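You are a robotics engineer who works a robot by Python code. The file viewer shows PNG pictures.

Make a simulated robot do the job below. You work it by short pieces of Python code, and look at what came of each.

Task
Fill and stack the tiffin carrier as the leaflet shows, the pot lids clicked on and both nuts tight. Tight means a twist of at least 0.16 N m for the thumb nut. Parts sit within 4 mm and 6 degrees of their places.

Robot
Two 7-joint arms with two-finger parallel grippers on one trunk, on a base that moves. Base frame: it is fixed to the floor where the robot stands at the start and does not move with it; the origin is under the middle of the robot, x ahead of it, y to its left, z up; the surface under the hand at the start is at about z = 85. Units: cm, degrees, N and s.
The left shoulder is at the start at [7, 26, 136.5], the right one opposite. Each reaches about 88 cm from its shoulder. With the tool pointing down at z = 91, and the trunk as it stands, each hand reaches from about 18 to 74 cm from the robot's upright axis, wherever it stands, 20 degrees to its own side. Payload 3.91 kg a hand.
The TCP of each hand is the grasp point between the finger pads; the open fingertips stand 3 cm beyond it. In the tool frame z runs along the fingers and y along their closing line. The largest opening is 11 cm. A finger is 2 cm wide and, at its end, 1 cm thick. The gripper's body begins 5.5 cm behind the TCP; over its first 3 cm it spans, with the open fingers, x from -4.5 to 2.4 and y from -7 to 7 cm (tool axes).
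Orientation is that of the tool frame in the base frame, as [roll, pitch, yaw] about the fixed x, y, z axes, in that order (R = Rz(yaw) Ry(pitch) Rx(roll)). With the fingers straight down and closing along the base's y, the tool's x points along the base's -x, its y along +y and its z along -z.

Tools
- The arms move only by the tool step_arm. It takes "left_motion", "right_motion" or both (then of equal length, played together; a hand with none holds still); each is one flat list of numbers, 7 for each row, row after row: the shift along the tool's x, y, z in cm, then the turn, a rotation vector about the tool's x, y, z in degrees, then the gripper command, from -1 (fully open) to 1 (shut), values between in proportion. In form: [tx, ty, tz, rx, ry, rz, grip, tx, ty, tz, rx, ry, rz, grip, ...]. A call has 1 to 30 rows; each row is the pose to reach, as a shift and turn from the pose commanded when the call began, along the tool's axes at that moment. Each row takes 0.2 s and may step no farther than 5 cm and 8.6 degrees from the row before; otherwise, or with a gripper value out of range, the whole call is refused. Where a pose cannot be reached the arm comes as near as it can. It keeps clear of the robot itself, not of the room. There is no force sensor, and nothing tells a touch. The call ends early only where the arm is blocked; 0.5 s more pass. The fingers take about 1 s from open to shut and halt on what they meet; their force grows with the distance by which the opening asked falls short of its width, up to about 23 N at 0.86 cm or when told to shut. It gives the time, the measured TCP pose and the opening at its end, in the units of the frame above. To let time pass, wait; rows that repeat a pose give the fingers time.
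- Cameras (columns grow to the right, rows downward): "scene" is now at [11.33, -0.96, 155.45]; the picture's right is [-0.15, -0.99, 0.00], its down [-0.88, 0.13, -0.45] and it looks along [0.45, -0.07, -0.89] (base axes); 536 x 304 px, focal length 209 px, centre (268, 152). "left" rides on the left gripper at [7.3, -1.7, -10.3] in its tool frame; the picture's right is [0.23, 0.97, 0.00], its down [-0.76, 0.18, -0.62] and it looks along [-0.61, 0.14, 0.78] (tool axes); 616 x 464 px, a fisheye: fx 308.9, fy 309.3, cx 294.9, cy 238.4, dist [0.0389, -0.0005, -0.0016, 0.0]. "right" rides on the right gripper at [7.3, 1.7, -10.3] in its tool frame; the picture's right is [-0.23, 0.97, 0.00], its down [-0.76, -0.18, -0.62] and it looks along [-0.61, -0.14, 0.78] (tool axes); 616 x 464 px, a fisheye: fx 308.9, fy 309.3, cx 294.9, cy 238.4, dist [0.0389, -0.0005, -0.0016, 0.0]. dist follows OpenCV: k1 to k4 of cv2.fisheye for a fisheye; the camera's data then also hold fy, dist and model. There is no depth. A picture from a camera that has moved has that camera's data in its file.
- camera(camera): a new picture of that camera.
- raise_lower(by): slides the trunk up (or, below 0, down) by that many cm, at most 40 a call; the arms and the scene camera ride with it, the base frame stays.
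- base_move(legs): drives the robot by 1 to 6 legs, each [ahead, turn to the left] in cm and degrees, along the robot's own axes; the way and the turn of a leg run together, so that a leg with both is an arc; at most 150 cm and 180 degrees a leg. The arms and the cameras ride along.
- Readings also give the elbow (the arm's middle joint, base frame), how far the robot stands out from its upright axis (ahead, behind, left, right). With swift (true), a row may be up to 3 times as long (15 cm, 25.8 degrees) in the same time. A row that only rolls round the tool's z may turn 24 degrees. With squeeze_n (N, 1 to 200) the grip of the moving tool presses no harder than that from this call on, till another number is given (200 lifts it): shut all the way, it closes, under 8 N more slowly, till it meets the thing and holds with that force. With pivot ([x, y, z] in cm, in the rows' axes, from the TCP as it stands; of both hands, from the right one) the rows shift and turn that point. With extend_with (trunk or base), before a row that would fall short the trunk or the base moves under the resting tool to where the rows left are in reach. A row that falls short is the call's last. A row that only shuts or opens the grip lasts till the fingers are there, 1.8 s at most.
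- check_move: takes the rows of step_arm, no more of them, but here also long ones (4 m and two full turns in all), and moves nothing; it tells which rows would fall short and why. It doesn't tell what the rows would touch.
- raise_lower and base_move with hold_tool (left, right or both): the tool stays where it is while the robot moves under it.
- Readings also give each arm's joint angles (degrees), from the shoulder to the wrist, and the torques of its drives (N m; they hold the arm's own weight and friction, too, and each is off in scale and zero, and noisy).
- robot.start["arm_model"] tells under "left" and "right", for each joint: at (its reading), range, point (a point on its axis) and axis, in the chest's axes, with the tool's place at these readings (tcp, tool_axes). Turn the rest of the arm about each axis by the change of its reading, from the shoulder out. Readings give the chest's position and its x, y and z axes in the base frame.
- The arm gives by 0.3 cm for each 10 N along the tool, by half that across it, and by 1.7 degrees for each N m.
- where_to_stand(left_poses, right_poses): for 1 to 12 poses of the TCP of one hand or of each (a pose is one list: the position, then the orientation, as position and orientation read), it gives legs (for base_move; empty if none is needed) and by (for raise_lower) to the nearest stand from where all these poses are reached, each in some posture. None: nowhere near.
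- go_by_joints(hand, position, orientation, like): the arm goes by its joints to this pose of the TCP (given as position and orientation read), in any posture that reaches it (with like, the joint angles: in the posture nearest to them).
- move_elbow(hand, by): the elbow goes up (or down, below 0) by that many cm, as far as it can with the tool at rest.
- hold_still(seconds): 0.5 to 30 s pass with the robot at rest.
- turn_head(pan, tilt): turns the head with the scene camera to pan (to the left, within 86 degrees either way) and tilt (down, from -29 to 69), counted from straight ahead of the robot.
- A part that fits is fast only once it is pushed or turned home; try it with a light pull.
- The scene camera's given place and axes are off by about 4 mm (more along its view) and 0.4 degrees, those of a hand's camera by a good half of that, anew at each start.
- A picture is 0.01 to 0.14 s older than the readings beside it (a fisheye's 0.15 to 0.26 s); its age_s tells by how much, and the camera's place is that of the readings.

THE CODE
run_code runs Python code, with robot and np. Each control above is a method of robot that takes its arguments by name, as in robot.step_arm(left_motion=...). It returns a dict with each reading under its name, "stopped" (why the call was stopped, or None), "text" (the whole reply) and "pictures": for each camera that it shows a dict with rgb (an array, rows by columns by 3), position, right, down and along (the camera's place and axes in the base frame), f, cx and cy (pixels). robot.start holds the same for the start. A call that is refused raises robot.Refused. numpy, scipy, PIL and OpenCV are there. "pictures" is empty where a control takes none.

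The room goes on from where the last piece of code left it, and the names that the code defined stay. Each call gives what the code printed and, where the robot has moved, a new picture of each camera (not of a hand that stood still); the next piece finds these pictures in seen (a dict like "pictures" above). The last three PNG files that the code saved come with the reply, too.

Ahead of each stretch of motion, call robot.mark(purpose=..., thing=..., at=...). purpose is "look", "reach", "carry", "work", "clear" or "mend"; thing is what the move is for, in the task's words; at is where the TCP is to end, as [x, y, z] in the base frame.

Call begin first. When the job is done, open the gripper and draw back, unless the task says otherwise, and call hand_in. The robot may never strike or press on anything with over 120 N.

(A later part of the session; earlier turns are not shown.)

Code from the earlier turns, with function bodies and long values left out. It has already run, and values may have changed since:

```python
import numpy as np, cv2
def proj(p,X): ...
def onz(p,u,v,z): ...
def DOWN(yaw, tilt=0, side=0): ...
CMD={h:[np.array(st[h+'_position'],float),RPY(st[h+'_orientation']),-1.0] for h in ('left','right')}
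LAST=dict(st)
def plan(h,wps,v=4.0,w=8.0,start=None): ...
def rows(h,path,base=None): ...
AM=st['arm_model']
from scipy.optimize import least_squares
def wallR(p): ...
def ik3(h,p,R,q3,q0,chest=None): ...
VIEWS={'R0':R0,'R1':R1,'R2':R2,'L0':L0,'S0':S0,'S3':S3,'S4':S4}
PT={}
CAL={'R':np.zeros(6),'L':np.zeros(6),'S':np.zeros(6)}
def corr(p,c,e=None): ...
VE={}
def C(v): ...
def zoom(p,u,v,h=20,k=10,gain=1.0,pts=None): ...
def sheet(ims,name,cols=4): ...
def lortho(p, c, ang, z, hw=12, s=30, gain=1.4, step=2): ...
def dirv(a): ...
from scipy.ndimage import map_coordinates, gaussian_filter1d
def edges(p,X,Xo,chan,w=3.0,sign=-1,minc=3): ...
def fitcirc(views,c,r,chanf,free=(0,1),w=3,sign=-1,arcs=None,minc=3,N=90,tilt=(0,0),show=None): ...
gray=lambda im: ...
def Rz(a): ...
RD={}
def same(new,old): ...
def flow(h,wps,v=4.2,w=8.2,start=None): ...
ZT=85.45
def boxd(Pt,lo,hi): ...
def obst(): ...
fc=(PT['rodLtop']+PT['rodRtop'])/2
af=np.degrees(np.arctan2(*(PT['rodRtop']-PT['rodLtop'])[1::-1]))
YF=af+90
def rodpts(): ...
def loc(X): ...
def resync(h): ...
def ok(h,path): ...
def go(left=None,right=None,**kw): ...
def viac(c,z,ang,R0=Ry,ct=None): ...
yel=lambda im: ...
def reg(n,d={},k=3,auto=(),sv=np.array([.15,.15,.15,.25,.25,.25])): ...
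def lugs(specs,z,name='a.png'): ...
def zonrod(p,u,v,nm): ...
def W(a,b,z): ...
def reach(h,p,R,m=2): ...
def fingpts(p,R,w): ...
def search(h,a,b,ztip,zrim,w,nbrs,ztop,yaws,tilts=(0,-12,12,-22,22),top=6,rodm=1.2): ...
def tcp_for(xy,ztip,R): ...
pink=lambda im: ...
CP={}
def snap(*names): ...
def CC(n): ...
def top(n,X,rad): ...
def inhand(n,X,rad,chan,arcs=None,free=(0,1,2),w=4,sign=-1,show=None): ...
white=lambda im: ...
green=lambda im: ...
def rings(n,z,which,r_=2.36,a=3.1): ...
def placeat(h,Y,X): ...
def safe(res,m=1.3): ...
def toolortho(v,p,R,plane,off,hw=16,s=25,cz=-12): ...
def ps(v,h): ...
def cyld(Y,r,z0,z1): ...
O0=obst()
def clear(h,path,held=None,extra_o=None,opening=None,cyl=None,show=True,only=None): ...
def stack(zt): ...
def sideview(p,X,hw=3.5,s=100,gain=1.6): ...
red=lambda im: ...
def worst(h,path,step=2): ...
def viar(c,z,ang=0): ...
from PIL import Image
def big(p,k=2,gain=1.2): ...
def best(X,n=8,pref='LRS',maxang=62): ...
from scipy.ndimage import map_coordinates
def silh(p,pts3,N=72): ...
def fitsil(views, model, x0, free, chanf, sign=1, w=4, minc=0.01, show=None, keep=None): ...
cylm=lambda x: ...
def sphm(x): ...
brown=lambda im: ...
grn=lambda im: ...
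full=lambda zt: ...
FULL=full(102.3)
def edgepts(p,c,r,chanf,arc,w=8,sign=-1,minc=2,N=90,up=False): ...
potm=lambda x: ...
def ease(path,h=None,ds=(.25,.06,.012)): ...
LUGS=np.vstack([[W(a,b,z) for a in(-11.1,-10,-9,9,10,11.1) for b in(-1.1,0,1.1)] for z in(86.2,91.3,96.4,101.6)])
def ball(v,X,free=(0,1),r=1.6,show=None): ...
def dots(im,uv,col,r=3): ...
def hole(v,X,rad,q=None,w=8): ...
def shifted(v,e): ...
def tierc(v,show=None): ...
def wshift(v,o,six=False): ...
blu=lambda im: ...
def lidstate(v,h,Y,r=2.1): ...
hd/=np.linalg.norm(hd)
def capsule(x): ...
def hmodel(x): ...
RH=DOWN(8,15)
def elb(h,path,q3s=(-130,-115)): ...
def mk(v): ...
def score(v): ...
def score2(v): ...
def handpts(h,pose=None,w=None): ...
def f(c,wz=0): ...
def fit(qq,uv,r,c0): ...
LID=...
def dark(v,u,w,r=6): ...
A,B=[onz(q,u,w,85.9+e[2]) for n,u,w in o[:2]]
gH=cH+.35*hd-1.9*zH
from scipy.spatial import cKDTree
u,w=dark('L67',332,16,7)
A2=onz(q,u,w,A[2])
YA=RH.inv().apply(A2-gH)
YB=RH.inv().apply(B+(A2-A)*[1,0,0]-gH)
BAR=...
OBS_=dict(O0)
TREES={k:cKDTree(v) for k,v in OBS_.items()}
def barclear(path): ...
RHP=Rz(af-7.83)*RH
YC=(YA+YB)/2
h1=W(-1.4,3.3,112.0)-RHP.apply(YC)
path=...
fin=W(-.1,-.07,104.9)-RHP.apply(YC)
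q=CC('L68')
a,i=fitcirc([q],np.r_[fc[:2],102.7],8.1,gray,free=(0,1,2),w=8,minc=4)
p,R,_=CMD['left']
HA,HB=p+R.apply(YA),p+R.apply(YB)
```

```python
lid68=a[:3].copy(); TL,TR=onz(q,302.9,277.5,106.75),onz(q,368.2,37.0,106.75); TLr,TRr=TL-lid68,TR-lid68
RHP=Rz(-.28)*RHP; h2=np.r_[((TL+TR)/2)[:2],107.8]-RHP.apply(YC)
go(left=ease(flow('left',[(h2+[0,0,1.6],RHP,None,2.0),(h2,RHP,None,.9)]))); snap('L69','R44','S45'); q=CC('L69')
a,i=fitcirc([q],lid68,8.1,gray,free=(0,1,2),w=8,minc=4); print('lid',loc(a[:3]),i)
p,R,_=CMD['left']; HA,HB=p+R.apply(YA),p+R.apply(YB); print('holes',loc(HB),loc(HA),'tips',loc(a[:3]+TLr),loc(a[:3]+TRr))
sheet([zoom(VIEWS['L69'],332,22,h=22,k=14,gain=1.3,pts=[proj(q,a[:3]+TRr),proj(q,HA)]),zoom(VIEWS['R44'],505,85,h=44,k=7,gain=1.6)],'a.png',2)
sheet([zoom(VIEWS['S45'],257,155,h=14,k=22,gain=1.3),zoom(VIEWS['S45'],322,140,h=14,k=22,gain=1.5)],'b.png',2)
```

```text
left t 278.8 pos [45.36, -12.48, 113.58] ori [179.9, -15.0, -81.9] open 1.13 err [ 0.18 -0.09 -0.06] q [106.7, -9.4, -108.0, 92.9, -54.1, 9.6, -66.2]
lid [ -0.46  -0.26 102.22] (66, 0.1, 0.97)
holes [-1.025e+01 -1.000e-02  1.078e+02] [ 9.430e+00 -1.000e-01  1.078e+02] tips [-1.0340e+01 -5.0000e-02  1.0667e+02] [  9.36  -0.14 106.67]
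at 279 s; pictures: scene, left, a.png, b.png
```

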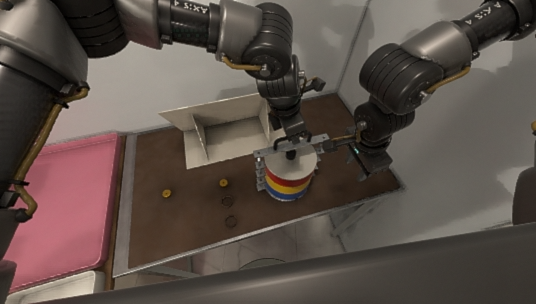

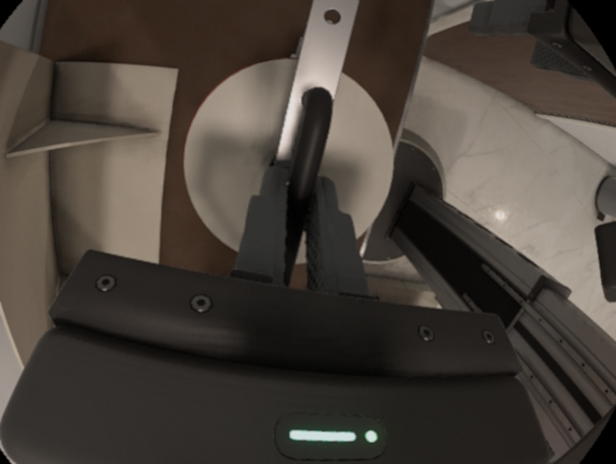

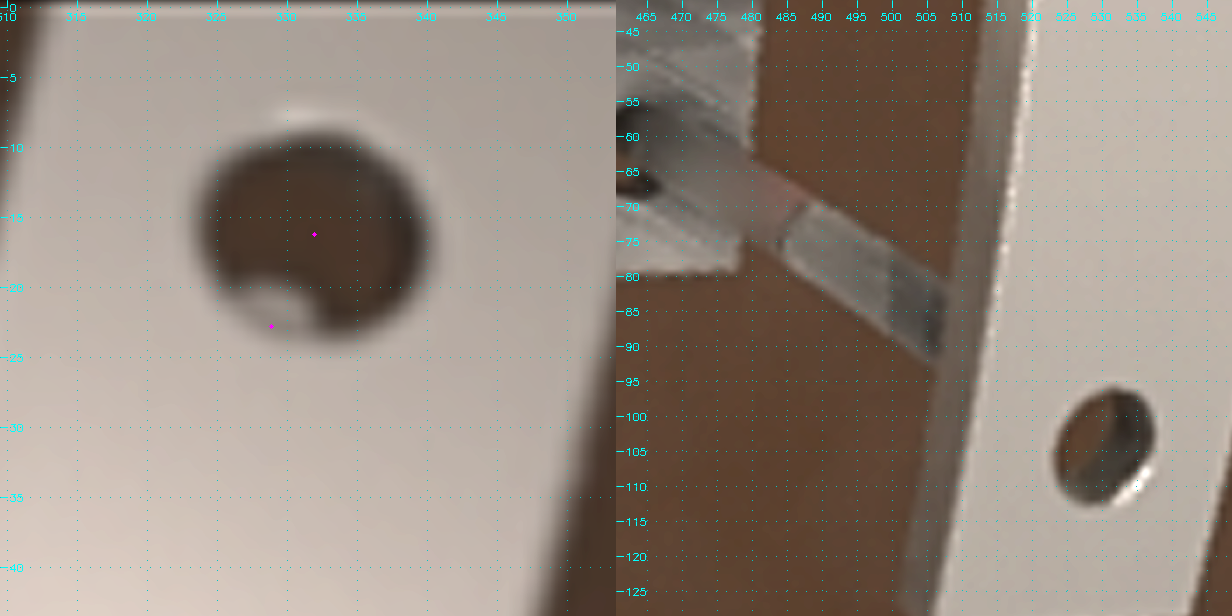

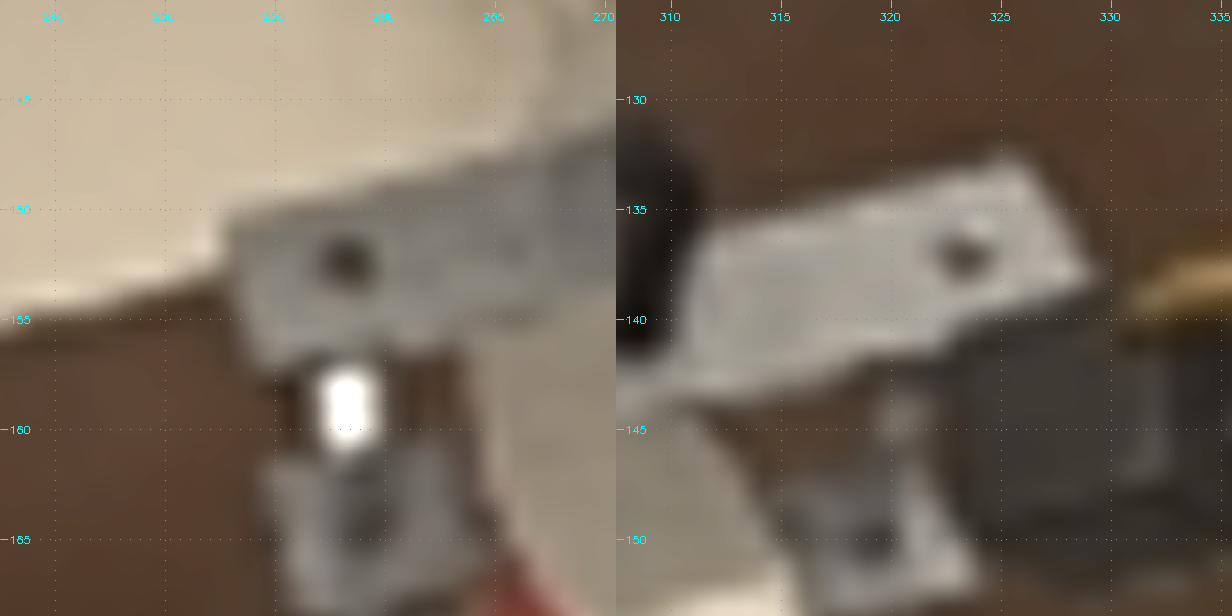

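```python
p0=CMD['left'][0].copy(); d=-.08*dirv(af)-.04*dirv(YF)
go(left=ease(plan('left',[(p0+d+[0,0,-.4],None,None,.5),(p0+d+[0,0,-1.5],None,None,.4),(p0+d+[0,0,-3.45],None,None,.6)]),ds=(.1,.012))); snap('L70','R45','S46'); q=CC('L70')
a,i=fitcirc([q],lid68,8.1,gray,free=(0,1,2),w=8,minc=4); print('lid',loc(a[:3]),i)
p,R,_=CMD['left']; HA,HB=p+R.apply(YA),p+R.apply(YB); print('holes',loc(HB),loc(HA),'above lid',HA[2]-a[2]); print(RD['L69']['left_joint torques'],LAST['left_joint torques'])
sheet([zoom(VIEWS['L70'],332,22,h=22,k=14,gain=1.3,pts=[proj(q,HA)]),zoom(VIEWS['R45'],490,75,h=44,k=7,gain=1.6)],'a.png',2)
sheet([zoom(VIEWS['S46'],290,150,h=45,k=10,gain=1.3)],'b.png',1)
```

```text
left t 281.0 pos [45.3, -12.34, 110.51] ori [-180.0, -15.0, -81.9] open 1.13 err [ 0.17 -0.02  0.32] q [103.3, -9.9, -110.2, 92.3, -52.8, 6.6, -67.3]
lid [ -0.42  -0.26 102.04] (69, 0.1, 0.96)
holes [-1.0330e+01 -5.0000e-02  1.0435e+02] [  9.35  -0.14 104.35] above lid 2.310999999999993
[19.16, 3.12, 5.08, -2.38, 0.67, -0.58, 0.19] [17.36, 2.51, 3.55, -1.18, 0.29, -0.52, 0.22]
at 281 s; pictures: scene, left, a.png, b.png
```

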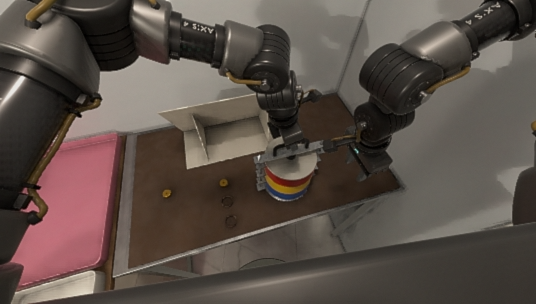

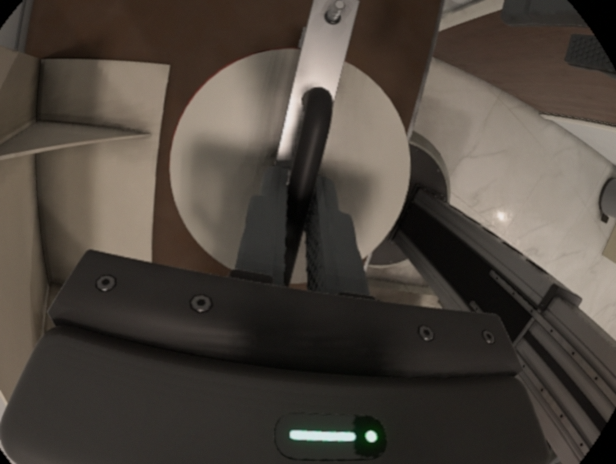

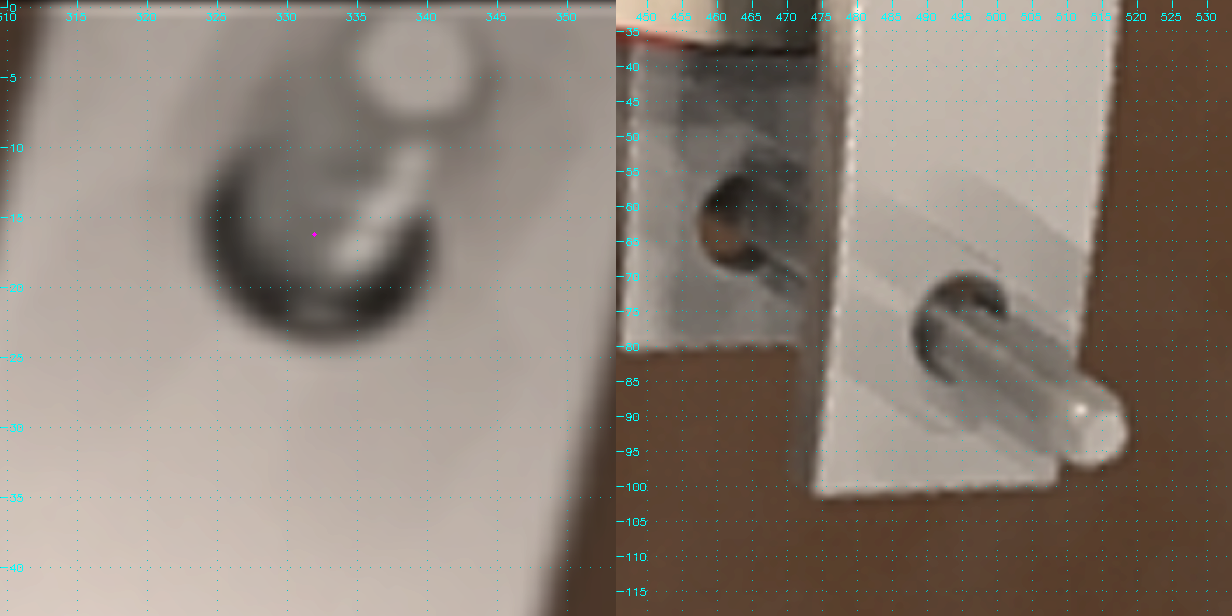

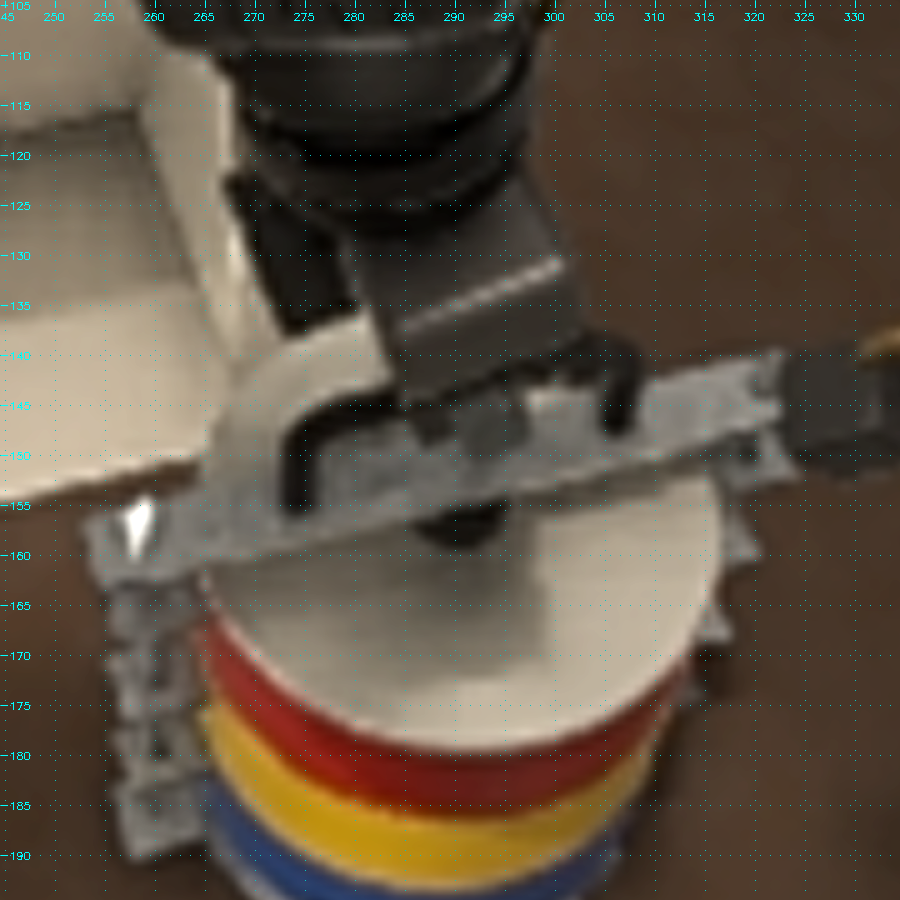

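```python
brass=lambda im:im[...,0]+.5*im[...,1]-1.5*im[...,2]
def poly(x,z): t=np.radians(x[5]+15+30*np.arange(12)); return np.c_[x[0]+x[3]/np.cos(np.radians(15))*np.cos(t),x[1]+x[3]/np.cos(np.radians(15))*np.sin(t),np.full(12,z)]
def nuttop(q,X,rs=np.arange(1.15,1.85,.01),show=None):
    ch=cv2.GaussianBlur(brass(q['rgb'].astype(float)),(0,0),.5); th=np.radians(np.arange(0,360,2.5)); o=[]
    for t in th:
        uv=proj(q,X+np.c_[rs*np.cos(t),rs*np.sin(t),0*rs]); v=map_coordinates(ch,[uv[:,1],uv[:,0]],order=1); g=-gaussian_filter1d(v,3,order=1); k=g.argmax(); o.append((rs[k],g[k]))
    o=np.array(o); best_=None
    for ph in np.arange(0,30,3.):
        def f(x):
            P=np.c_[o[:,0]*np.cos(th),o[:,0]*np.sin(th)]-x[:2]; a_=np.radians(x[3]+30*np.arange(12)); return (P@np.array([np.cos(a_),np.sin(a_)])).max(1)-x[2]
        s=least_squares(f,[0,0,1.45,ph],loss='cauchy',f_scale=.015)
        if best_ is None or s.cost<best_.cost: best_=s
    x=best_.x; return np.r_[X[:2]+x[:2],X[2]],round(x[2],3),round(x[3]%30,1),round(float(np.median(abs(best_.fun))),3)
for v,nm,e in(('L66','nutA',[-.13,.19,.03]),('L67','nutA',[-.13,.19,.03]),('L47','nutA',[-.23,.39,.21]),('L45','nutA',[-.18,.4,.12]),('L41','nutB',[-.2,.3,.1])):
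    print(v,nm,nuttop(CC(v),PT[nm]+e))
Image.fromarray(np.hstack([lortho(CC('L67'),PT['nutA']+[-.13,.19,0],0,86.97,hw=2.5,s=130,gain=1.6,step=1),lortho(CC('L41'),PT['nutB']+[-.2,.3,0],0,87.04,hw=2.5,s=130,gain=1.9,step=1)])).save('a.png')
print(AM['left']['range'],AM['right']['range'])
for h,P_ in(('left',np.r_[PT['rodLtop'][:2],109.5]),('right',np.r_[PT['rodRtop'][:2],109.5]),('left',np.r_[PT['nutB'][:2],88.8]),('right',np.r_[PT['nutA'][:2],88.8])):
    print(h,P_.round(0))
    for q3 in(-130,-110): print('  ',ik3(h,P_,DOWN(0),q3,[90,5,q3,90,-60,0,0])[0].round(0))
elb('right',[(np.r_[PT['rodRtop'][:2],z],DOWN(0),0) for z in(108,111,114)])
```

```text
L66 nutA (array([46.62992223, 10.26657989, 86.96567587]), np.float64(1.352), np.float64(23.5), 0.006)
L67 nutA (array([46.5778807 , 10.28258071, 86.96567587]), np.float64(1.358), np.float64(22.6), 0.005)
L47 nutA (array([46.53077171, 10.46200083, 87.14567587]), np.float64(1.365), np.float64(23.5), 0.004)
L45 nutA (array([46.56619703, 10.4728748 , 87.05567587]), np.float64(1.369), np.float64(23.2), 0.006)
L41 nutB (array([45.30481159, 30.32094824, 87.03050923]), np.float64(1.383), np.float64(22.2), 0.01)
[[-66.0, 170.0], [-23.0, 147.0], [-147.0, 147.0], [2.0, 144.0], [-84.0, 84.0], [-115.0, 115.0], [-172.0, 172.0]] [[-66.0, 170.0], [-23.0, 147.0], [-147.0, 147.0], [2.0, 144.0], [-84.0, 84.0], [-115.0, 115.0], [-172.0, 172.0]]
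left [ 44.  -3. 110.]
   [ 117.  -14. -130.  102.  -40.   18.   24.]
   [ 103.   -6. -110.   99.  -67.   10.   15.]
right [ 47. -23. 110.]
   [ 113.   27. -130.  118.  -56.    6.   -5.]
   [ 102.   33. -110.  116.  -74.    3.   -8.]
left [45. 30. 89.]
   [  84.   35. -130.  100.  -47.  -12.  -28.]
   [  73.   40. -110.   98.  -61.  -17.  -34.]
right [47. 10. 89.]
   [  79.  -24. -130.   57.  -54.    9.   -2.]
   [  70.  -20. -110.   51.  -68.   -6.  -17.]
-130 [13.3, 13.3, 13.4]
-115 [10.9, 10.9, 10.9]
at 281 s; pictures: a.png
```

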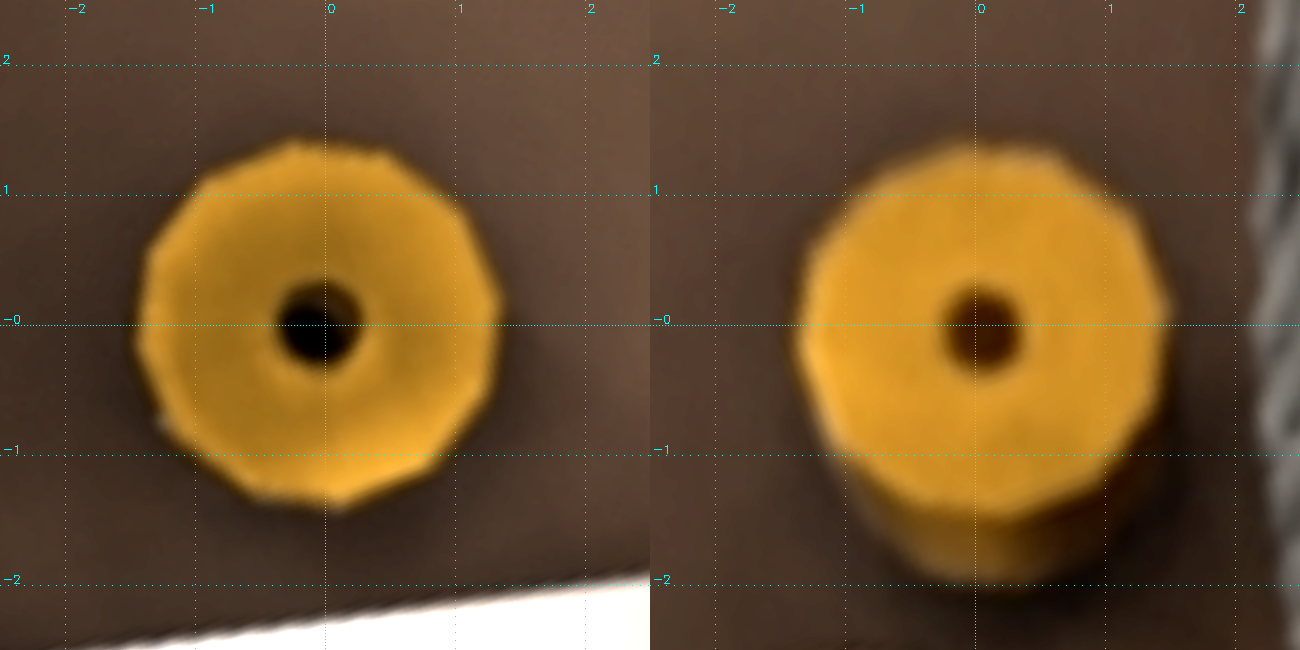

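```python
BARTOP=104.95
HTOP=np.vstack([[W(t,s,z) for t in np.linspace(-5.55,5.55,24) for s in(-.55,0,.55) for z in(108.5,109.5)],[W(t*5+d,s,z) for t in(-1,1) for d in(-.55,0,.55) for s in(-.55,0,.55) for z in np.linspace(105,109,9)],[W(t,s,BARTOP) for t in np.linspace(-11.1,11.1,45) for s in(-1.15,1.15)]])
OB3=dict(FULL,lugs=LUGS,handle=HTOP,lid=LID['lid'],tips=np.array([PT['rodLtop'],PT['rodRtop']]))
RnB,RnA=DOWN(53),DOWN(143); gB=np.r_[PT['nutB'][:2]+[-.15,.22],ZT+3.5]; gA=np.r_[PT['nutA'][:2],ZT+3.5]
p0=CMD['left'][0].copy(); rel=plan('left',[(None,None,4.2)])
pl=ease(flow('left',[(p0+[0,.5,4],None,4.2,2.2),([44.5,-4,115.5],DOWN(-55,12),4.2),([44.5,10,112],DOWN(-12,7),4.2),([45,24,102],DOWN(30,2),4.2),(gB+[0,0,4.5],RnB,4.2,3.3)],start=rel[-1]))
pr=ease(flow('right',[([33.5,-14,109],DOWN(110,-5),4.2),([36.5,1,105],DOWN(125,-2),4.2),([44,9,99],DOWN(139),4.2),(gA+[0,0,4.5],RnA,4.2,3.0)]))
print(len(pl),len(pr)); n=len(pl)+2; prr=[tuple(CMD['right'])]*(n-len(pr))+pr; pll=pl+[pl[-1]]*(n-len(pl))
print([min((v[0],k) for k,v in clear('left',[w],extra_o=OB3,show=False).items()) for w in pl])
print([min((v[0],k) for k,v in clear('right',[w],extra_o=dict(OB3,other=handpts('left',l)),show=False).items()) for w,l in zip(prr,pll)])
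def ok2(L,R_):
    n=max(len(L),len(R_)); L=L+[L[-1]]*(n-len(L)); R_=R_+[R_[-1]]*(n-len(R_)); idx=np.linspace(0,n-1,min(n,30)).round().astype(int)
    t=robot.check_move(left_motion=rows('left',[L[i] for i in idx]),right_motion=rows('right',[R_[i] for i in idx]))['text']; print(t[:600]); return 'every row is in reach' in t
ok2(pll+[(gB,RnB,pl[-1][2])],prr+[(gA,RnA,pr[-1][2])]); print([reach('right',p,R) for p,R,g in pr[::3]])
```

```text
27 19
[(1.5, 'handle'), (1.5, 'handle'), (1.9, 'handle'), (2.4, 'handle'), (2.6, 'handle'), (2.9, 'handle'), (3.2, 'handle'), (3.8, 'handle'), (4.5, 'tips'), (4.7, 'tips'), (6.0, 'tips'), (7.7, 'handle'), (9.3, 'handle'), (10.9, 'stand'), (9.4, 'stand'), (8.1, 'stand'), (6.8, 'stand'), (6.0, 'stand'), (7.2, 'stand'), (8.9, 'stand'), (9.3, 'stand'), (9.5, 'stand'), (9.2, 'stand'), (9.1, 'stand'), (9.1, 'stand'), (9.1, 'stand'), (9.1, 'stand')]
[(3.9, 'other'), (3.7, 'other'), (4.0, 'other'), (4.7, 'other'), (5.9, 'other'), (7.1, 'other'), (7.8, 'handle'), (7.8, 'handle'), (7.8, 'handle'), (7.8, 'handle'), (7.7, 'handle'), (6.0, 'lid'), (4.5, 'lid'), (3.7, 'lid'), (3.2, 'lid'), (2.4, 'lid'), (2.1, 'lid'), (3.4, 'handle'), (4.5, 'lugs'), (4.3, 'rodL'), (4.3, 'handle'), (4.9, 'handle'), (5.6, 'handle'), (5.8, 'handle'), (6.0, 'handle'), (6.0, 'handle'), (6.1, 'handle'), (6.1, 'handle'), (6.1, 'handle')]
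every row is in reach
[(np.float64(0.9), array([ 121.,   23., -140.,  143.,  -53.,   -7.,  -86.])), (np.float64(2.8), array([ 122.,    3., -140.,  141.,  -41.,   -8.,  -79.])), (np.float64(15.8), array([ 112.,   -5., -125.,  128.,  -51.,   -2.,  -83.])), (np.float64(13.4), array([  93.,   -9., -110.,  103.,  -71.,   -2., -109.])), (np.float64(6.7), array([  83.,  -16., -110.,   73.,  -71.,   -1., -140.])), (np.float64(4.5), array([  77.,  -18., -110.,   61.,  -70.,   -3., -152.])), (np.float64(4.3), array([  77.,  -19., -110.,   60.,  -70.,   -3., -153.]))]
at 281 s; pictures: scene
```

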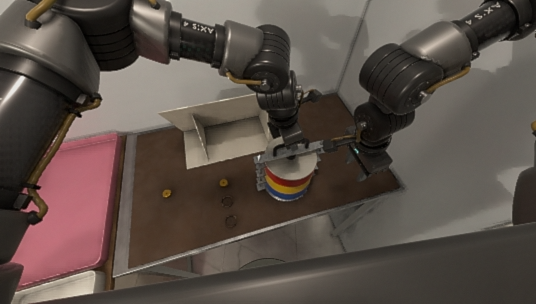

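```python
pr=ease(flow('right',[([35.5,-15,110],DOWN(110,-9),4.2),([37,1,107],DOWN(125,-4),4.2),([44,9,99.5],DOWN(139),4.2),(gA+[0,0,4.5],RnA,4.2,3.0)]))
n=len(pl)+1; prr=[tuple(CMD['right'])]*(n-len(pr))+pr; pll=pl+[pl[-1]]*(n-len(pl))
c=[min((v[0],k) for k,v in clear('right',[w],extra_o=dict(OB3,other=handpts('left',l)),show=False).items()) for w,l in zip(prr,pll)]; print(c); assert min(c)[0]>2
robot.mark(purpose='clear',thing='handle bar',at=list(p0+[0,0,4]))
go(left=rel,quiet=True)
robot.mark(purpose='reach',thing='thumb nuts',at=list(gB))
go(left=pll,right=prr); snap('L71','R46','S47')
NB_=nuttop(CC('L71'),np.r_[gB[:2],87.05]); NA_=nuttop(CC('R46'),np.r_[gA[:2],87.0]); print(NB_,NA_)
sheet([zoom(VIEWS['S47'],290,150,h=45,k=10,gain=1.3)],'b.png',1)
```

```text
[(3.9, 'other'), (3.7, 'other'), (4.0, 'other'), (4.7, 'other'), (5.9, 'other'), (7.1, 'other'), (7.8, 'handle'), (7.8, 'handle'), (7.8, 'handle'), (7.6, 'handle'), (5.6, 'lid'), (4.4, 'lid'), (4.0, 'lid'), (3.4, 'lid'), (2.9, 'lid'), (2.7, 'handle'), (4.0, 'handle'), (4.8, 'other'), (4.6, 'rodL'), (4.8, 'handle'), (5.1, 'handle'), (5.6, 'handle'), (5.8, 'handle'), (6.0, 'handle'), (6.0, 'handle'), (6.1, 'handle'), (6.1, 'handle'), (6.1, 'handle')]
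left t 287.7 pos [45.2, 30.28, 93.26] ori [-179.8, 0.0, 53.0] open 4.23 err [-0.09 -0.03 -0.19] q [85.3, 39.8, -121.2, 105.5, -57.7, -12.1, 26.2]
right t 287.7 pos [46.86, 10.16, 93.52] ori [179.8, 0.4, 142.8] open 4.18 err [0.1  0.08 0.07] q [83.3, -21.1, -122.1, 64.0, -60.4, 6.3, -144.0]
(array([45.23392888, 29.99509854, 87.05      ]), np.float64(1.48), np.float64(16.4), 0.036) (array([46.6122914 , 10.00240027, 87.        ]), np.float64(1.369), np.float64(23.1), 0.007)
at 288 s; pictures: scene, right, left, b.png
```

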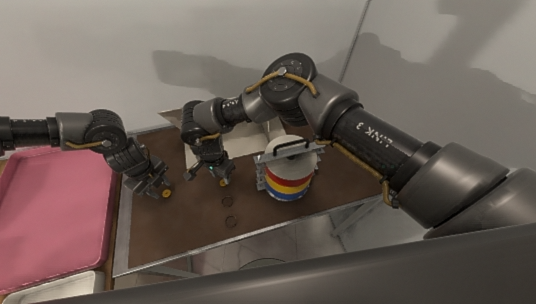

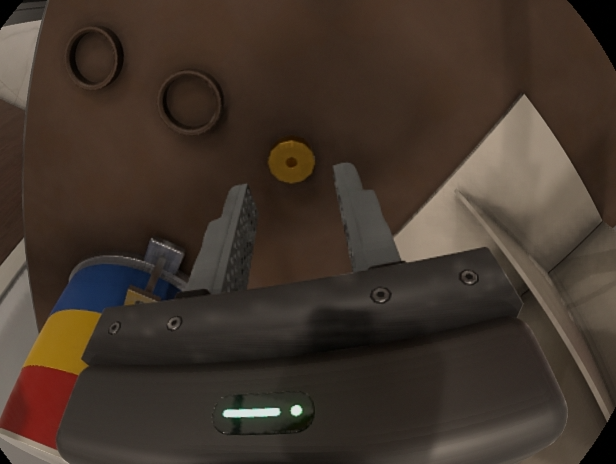

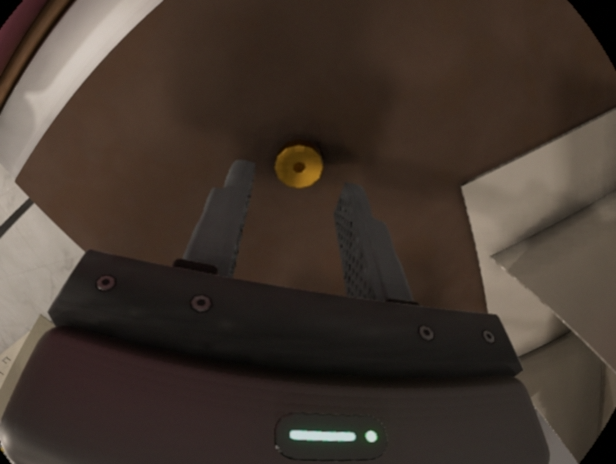

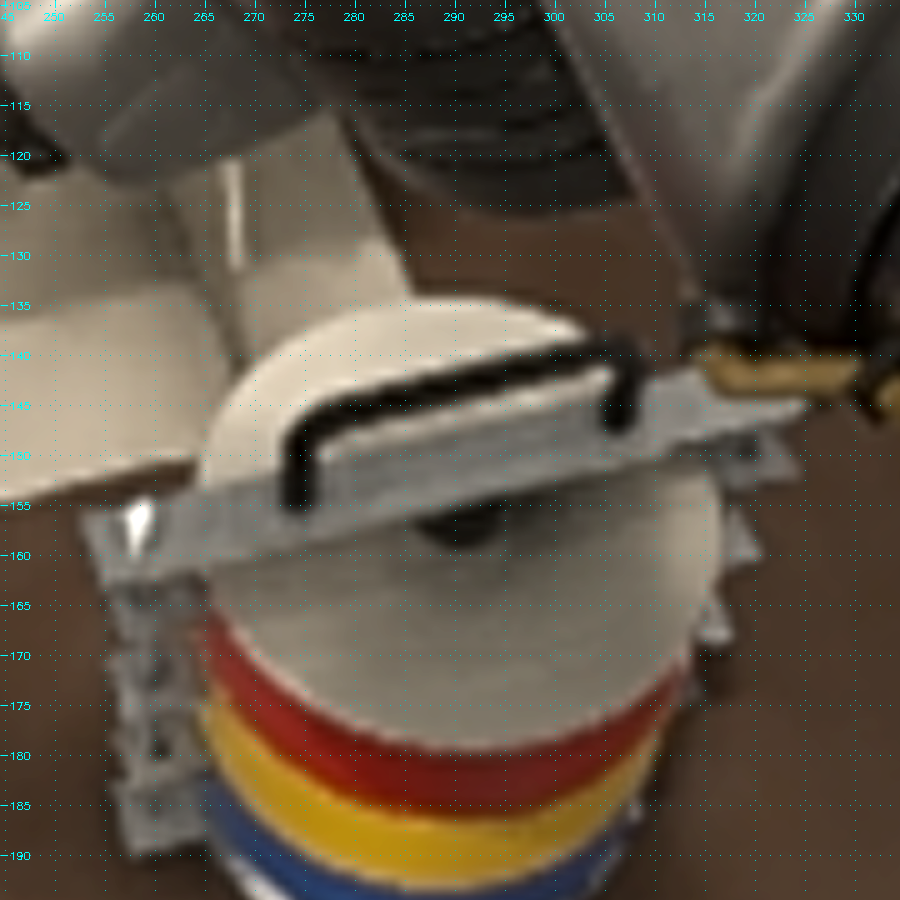

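```python
def nutfit(q,X,r=1.352,it=3):
    X=np.array(X,float)
    for k in range(it):
        x,i=fitcirc([q],X,.33,gray,free=(0,1),w=8 if k==0 else 3,sign=1,minc=1.5); X=x[:3]
        c,rr,ph,m=nuttop(q,X,rs=np.arange(1.22,1.52,.01)); X=q['position']+(c-q['position'])*r/rr
    return X,ph,m
for v,X in(('L71',[45.2,30,87.1]),('L41',[45.3,30.32,87.05]),('L66',[46.63,10.27,87]),('L67',[46.6,10.28,87]),('L47',[46.53,10.46,87.15]),('L45',[46.57,10.47,87.05]),('L54',[46.58,10.23,87.07]),('R46',[46.6,10,87.1])):
    h='left' if v[0]=='L' else 'right'; a=nutfit(CC(v),X); b=nutfit(C(v) if v not in VE else corr(VIEWS[v],CAL[v[0]],None),a[0]); print(v,'yaw',CP[v][1].as_euler('xyz',degrees=True)[2].round(),'CC',a[0].round(2),a[1:],'read',b[0].round(2))
Image.fromarray(np.hstack([lortho(CC('L71'),[45.2,30.0],0,87.1,hw=2.5,s=130,gain=2.2,step=1),lortho(CC('R46'),[46.6,10],0,87.1,hw=2.5,s=130,gain=2.2,step=1)])).save('a.png')
```

```text
L71 yaw 53.0 CC [45.22 29.89 87.26] (np.float64(22.3), 0.006) read [45.17 29.85 87.09]
L41 yaw -82.0 CC [45.35 30.06 87.43] (np.float64(22.4), 0.012) read [45.36 30.09 87.34]
L66 yaw 8.0 CC [46.63 10.27 86.97] (np.float64(23.4), 0.006) read [46.51 10.3  86.98]
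L67 yaw 8.0 CC [46.57 10.27 87.04] (np.float64(22.6), 0.003) read [46.6  10.34 86.98]
L47 yaw -67.0 CC [46.51 10.4  87.26] (np.float64(23.4), 0.004) read [46.52 10.44 87.14]
L45 yaw -67.0 CC [46.54 10.39 87.27] (np.float64(23.4), 0.006) read [46.42 10.42 87.27]
L54 yaw -25.0 CC [46.72 10.47 87.41] (np.float64(22.6), 0.012) read [46.61 10.53 87.41]
R46 yaw 143.0 CC [46.55 10.07 87.2 ] (np.float64(23.6), 0.007) read [46.75  9.99 87.19]
at 288 s; pictures: a.png
```

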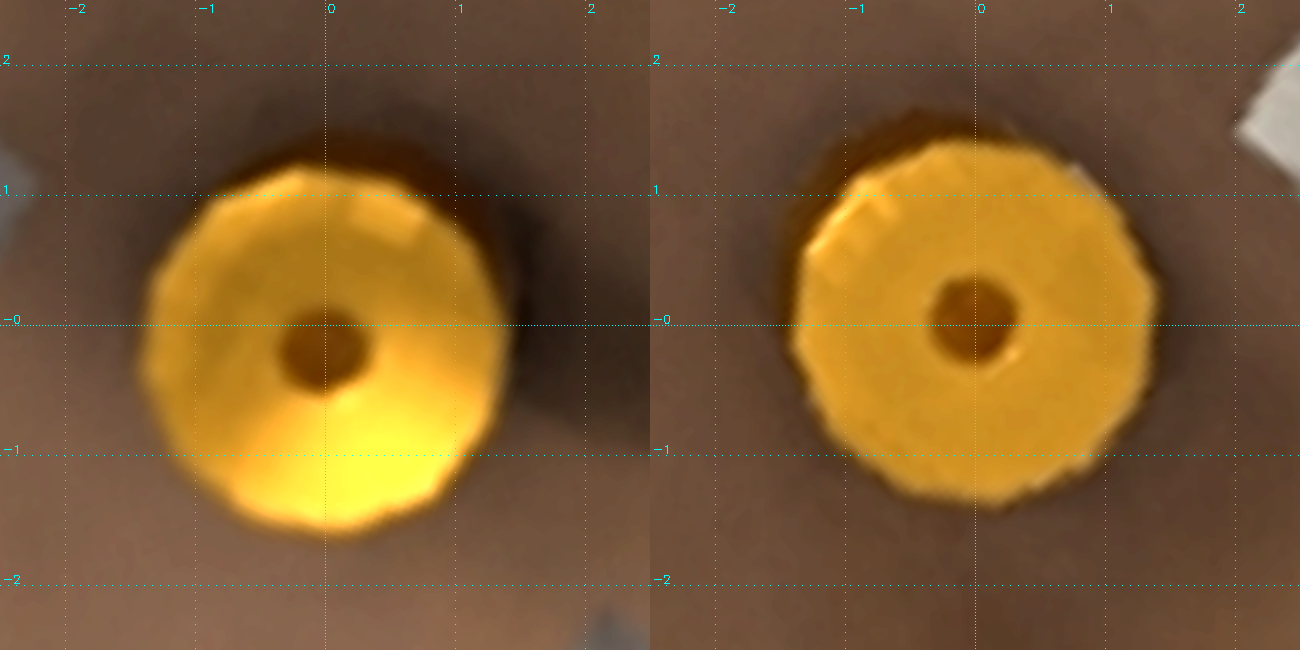

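```python
gB=np.array([45.28,29.97,89.0]); gA=np.array([46.55,10.07,89.0])
pl=ease(plan('left',[(gB+[0,0,1.2],None,None,1.7),(gB,None,None,1.0)]),ds=(.15,.02)); pr=ease(plan('right',[(gA+[0,0,1.2],None,None,1.7),(gA,None,None,1.0)]),ds=(.15,.02))
go(left=pl,right=pr); snap('L72','R47')
for v,g,R in(('L72',gB,RnB),('R47',gA,RnA)):
    X,ph,m=nutfit(CC(v),np.r_[g[:2],87.2]); print(v,X.round(2),ph,m,'tool',R.inv().apply(X-g).round(2))
```

```text
left t 289.4 pos [45.34, 30.08, 89.0] ori [-179.9, 0.0, 53.0] open 4.23 err [0.06 0.11 0.  ] q [79.6, 37.9, -121.5, 99.5, -53.7, -13.9, 22.5]
right t 289.4 pos [46.63, 10.12, 89.1] ori [179.8, 0.4, 142.8] open 4.18 err [0.08 0.05 0.1 ] q [77.6, -23.0, -126.5, 57.1, -57.2, 6.1, -147.0]
L72 [45.23 29.84 87.22] 22.6 0.007 tool [-0.14  0.04  1.78]
R47 [46.59 10.08 87.27] 23.3 0.005 tool [-0.03  0.03  1.73]
at 289 s; pictures: scene, right, left
```

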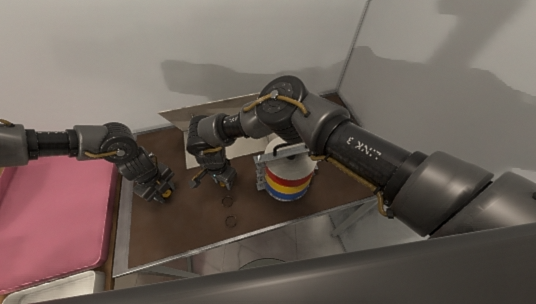

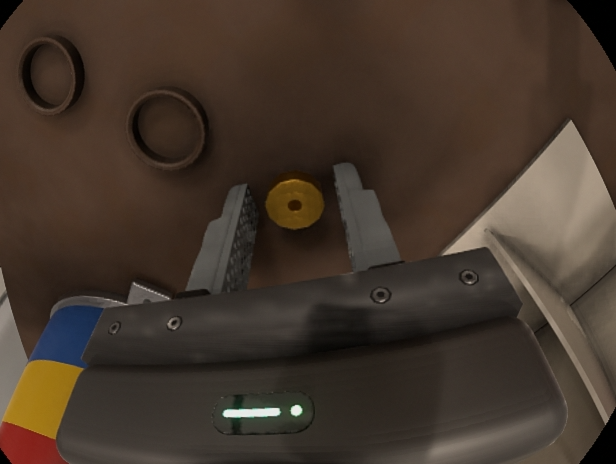

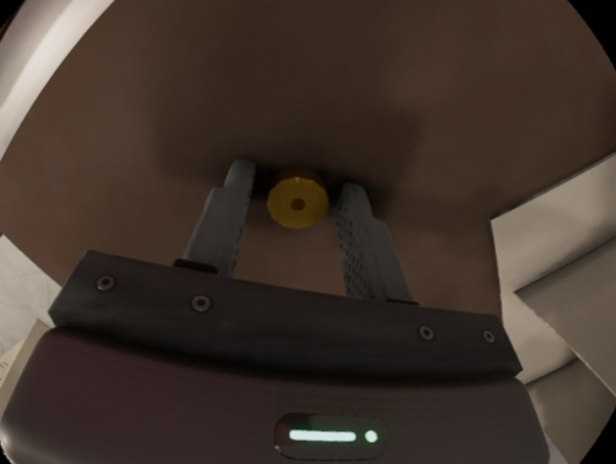

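```python
go(left=plan('left',[(None,None,0)]),right=plan('right',[(None,None,0)]),squeeze_n=16); snap('L73','R48')
YN={}
for h,v,g,R in(('left','L73',gB,RnB),('right','R48',gA,RnA)):
    X,ph,m=nutfit(CC(v),np.r_[g[:2],87.2]); YN[h]=R.inv().apply(X-g); print(v,X.round(2),ph,m,'tool',YN[h].round(2))
RsL,RsR=DOWN(143),DOWN(155)
hL=np.r_[PT['rodLtop'][:2],107.1+1.7+3.25]-1.7*dirv(143); hR=np.r_[PT['rodRtop'][:2],107.1+1.7+3.25]-1.7*dirv(155)
pr=ease(flow('right',[(gA+[0,0,3],None,None,2.5),([45.3,9.3,100],DOWN(144),None,4.2),([42,3,111.5],DOWN(147),None,4.2),([40.8,-9,114.3],DOWN(150),None,4.2),([44,-19,114.3],DOWN(154),None,4.0),(hR,RsR,None,2.5)]))
pl=ease(flow('left',[(gB+[0,0,3],None,None,2.5),([45,27,101],DOWN(72),None,3.8),([44.8,15,112],DOWN(108),None,3.8),([45,3,114],DOWN(136),None,3.6),(hL,RsL,None,2.5)]))
print(len(pl),len(pr)); n=max(len(pr)+3,len(pl)+2); pll=[tuple(CMD['left'])]*(n-len(pl))+pl; prr=pr+[pr[-1]]*(n-len(pr))
nb=([-1.4,-1.4,1.7],[1.4,1.4,3.3])
print([min((v[0],k) for k,v in clear('left',[w],extra_o=OB3,opening=2.7,held=nb,show=False).items()) for w in pll])
print([min((v[0],k) for k,v in clear('right',[w],extra_o=dict(OB3,other=handpts('left',l,2.7)),opening=2.7,held=nb,show=False).items()) for w,l in zip(prr,pll)])
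elb('right',pr[-8:]); ok2(pll,prr)
```

```text
left t 291.1 pos [45.3, 30.04, 88.99] ori [-179.9, 0.1, 53.0] open 2.67 err [ 0.02  0.07 -0.01] q [79.6, 37.9, -121.4, 99.6, -53.7, -13.9, 22.5]
right t 291.1 pos [46.65, 10.1, 89.1] ori [179.8, 0.3, 142.8] open 2.63 err [0.1  0.03 0.1 ] q [77.6, -23.0, -126.5, 57.0, -57.2, 6.2, -147.1]
L73 [45.16 29.82 87.17] 20.4 0.009 tool [-0.19 -0.01  1.83]
R48 [46.55 10.06 87.33] 25.2 0.014 tool [-0.   -0.01  1.67]
22 22
[(8.5, 'stand'), (8.5, 'stand'), (8.5, 'stand'), (8.5, 'stand'), (8.5, 'stand'), (8.6, 'stand'), (9.4, 'stand'), (9.3, 'stand'), (8.9, 'stand'), (8.7, 'stand'), (8.8, 'stand'), (9.4, 'stand'), (10.1, 'stand'), (10.9, 'stand'), (11.5, 'stand'), (10.0, 'handle'), (7.7, 'rodL'), (5.3, 'tips'), (3.5, 'tips'), (2.3, 'tips'), (1.4, 'handle'), (1.0, 'handle'), (0.8, 'handle'), (0.8, 'handle'), (0.8, 'handle')]
[(6.1, 'lugs'), (6.1, 'lugs'), (6.0, 'handle'), (5.7, 'handle'), (5.0, 'handle'), (5.3, 'handle'), (5.4, 'handle'), (4.2, 'handle'), (3.7, 'handle'), (2.7, 'rodL'), (2.3, 'handle'), (1.6, 'handle'), (1.7, 'handle'), (1.5, 'handle'), (1.3, 'handle'), (0.9, 'handle'), (1.1, 'handle'), (1.8, 'tips'), (1.7, 'tips'), (1.7, 'tips'), (1.7, 'tips'), (1.7, 'tips'), (1.7, 'tips'), (1.7, 'tips'), (1.7, 'tips')]
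-130 [17.2, 15.3, 14.1, 13.3, 13.2, 13.1, 13.1, 13.1]
-115 [14.2, 12.6, 11.6, 10.9, 10.8, 10.7, 10.7, 10.7]
every row is in reach
at 291 s; pictures: scene, right, left
```

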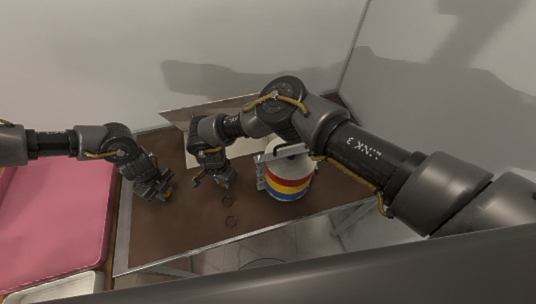

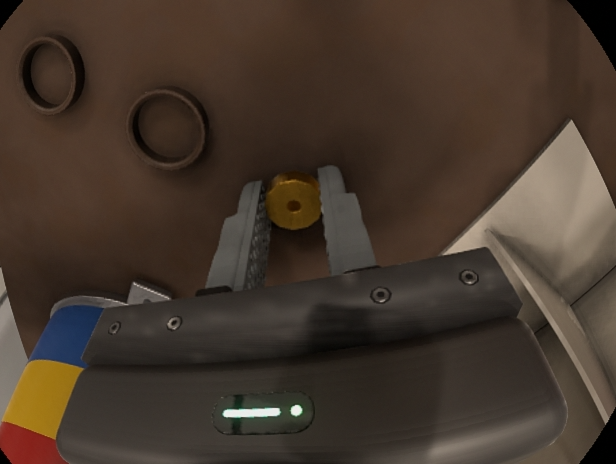

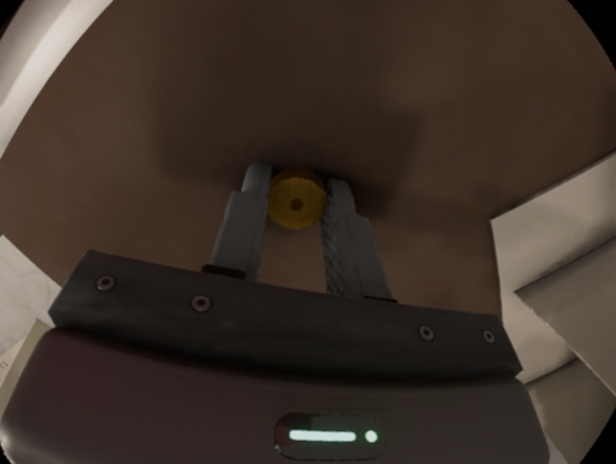

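```python
hL=np.r_[PT['rodLtop'][:2],107.1+2.6+3.25]-1.1*dirv(143); hR=np.r_[PT['rodRtop'][:2],107.1+2.6+3.25]-1.1*dirv(155)
pr=ease(flow('right',[(gA+[0,0,3],None,None,2.5),([45.3,9.3,100],DOWN(144),None,4.2),([41.3,3.5,112],DOWN(147),None,4.2),([39.7,-9,115],DOWN(150),None,4.2),([43,-20,115],DOWN(154),None,4.0),(hR,RsR,None,2.7)]))
pl=ease(flow('left',[(gB+[0,0,3],None,None,2.5),([45,27,101],DOWN(72),None,3.8),([44.8,15,112],DOWN(108),None,3.8),([44.8,3,114.5],DOWN(136),None,3.6),(hL,RsL,None,2.5)]))
n=max(len(pr)+2,len(pl)+2); pll=[tuple(CMD['left'])]*(n-len(pl))+pl; prr=pr+[pr[-1]]*(n-len(pr))
cl=[min((v[0],k) for k,v in clear('left',[w],extra_o=OB3,opening=2.7,held=nb,show=False).items()) for w in pll]
cr=[min((v[0],k) for k,v in clear('right',[w],extra_o=dict(OB3,other=handpts('left',l,2.7)),opening=2.7,held=nb,show=False).items()) for w,l in zip(prr,pll)]
print(n,min(cl),min(cr)); assert min(cl)[0]>1.4 and min(cr)[0]>1.7
robot.mark(purpose='carry',thing='thumb nuts',at=list(np.r_[PT['rodRtop'][:2],109.5]))
go(left=pll,right=prr); snap('L74','R49','S48'); print('wall',wallR(np.array(LAST['right_elbow'])))
sheet([zoom(VIEWS[v],*proj(CC(v),PT[nm]),h=40,k=9,gain=1.5,pts=[proj(CC(v),PT[nm])]) for v,nm in(('L74','rodLtop'),('R49','rodRtop'))],'a.png',2)
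```

```text
25 (1.2, 'handle') (1.6, 'handle')
Traceback (most recent call last):
  File "code193", line 7, in <module>
    print(n,min(cl),min(cr)); assert min(cl)[0]>1.4 and min(cr)[0]>1.7
                                     ^^^^^^^^^^^^^^^^^^^^^^^^^^^^^^^^^
AssertionError
at 291 s; pictures: none, as the robot has not moved
```

```python
print([(i,c) for i,c in enumerate(cl) if c[0]<2.5]); print([(i,c,prr[i][0].round(1)) for i,c in enumerate(cr) if c[0]<2.5])
clear('left',pll[-1:],extra_o=OB3,opening=2.7,held=nb)
for y in(143,90,30,-30,-82):
    print(y,clear('left',[(np.r_[PT['rodLtop'][:2],108.3],DOWN(y),0)],extra_o={'handle':HTOP[HTOP[:,2]>105.2]},opening=3.6,only=['handle'],show=False))
```

```text
[(20, (1.8, 'handle')), (21, (1.5, 'handle')), (22, (1.3, 'handle')), (23, (1.3, 'handle')), (24, (1.2, 'handle'))]
[(15, (2.1, 'handle'), array([ 43.1, -19.3, 114.8])), (16, (1.9, 'handle'), array([ 44.6, -21. , 114.3])), (17, (1.6, 'handle'), array([ 46.1, -22.1, 113.6])), (18, (2.2, 'handle'), array([ 47.3, -22.8, 113.1])), (19, (2.4, 'handle'), array([ 47.5, -23. , 113. ]))]
left 1 {'rodL': (2.6, 'held', 0), 'handle': (1.2, 'fing', 0), 'tips': (2.5, 'held', 0)}
143 {'handle': (1.7, 'fing', 0)}
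90 {'handle': (3.2, 'fing', 0)}
30 {'handle': (0.9, 'fing', 0)}
-30 {'handle': (1.3, 'fing', 0)}
-82 {'handle': (3.5, 'fing', 0)}
at 291 s; pictures: none, as the robot has not moved
```

```python
robot.mark(purpose='carry',thing='thumb nuts',at=list(np.r_[PT['rodRtop'][:2],109.5]))
go(left=pll,right=prr); snap('L74','R49','S48'); print('wall',wallR(np.array(LAST['right_elbow'])))
sheet([zoom(VIEWS[v],*proj(CC(v),PT[nm]),h=40,k=9,gain=1.5,pts=[proj(CC(v),PT[nm])]) for v,nm in(('L74','rodLtop'),('R49','rodRtop'))],'a.png',2)
```

```text
left t 296.4 pos [44.82, -3.88, 113.13] ori [-179.7, 0.4, 143.0] open 2.67 err [ 0.   -0.08  0.18] q [105.0, -5.7, -105.0, 96.6, -71.5, 12.7, 155.5]
right t 296.4 pos [47.52, -22.98, 113.05] ori [179.9, 0.2, 154.6] open 2.63 err [-0.16  0.12  0.1 ] q [109.3, 32.5, -114.5, 116.0, -70.5, 8.2, -163.1]
wall 10.825356639999999
at 296 s; pictures: scene, right, left, a.png
```

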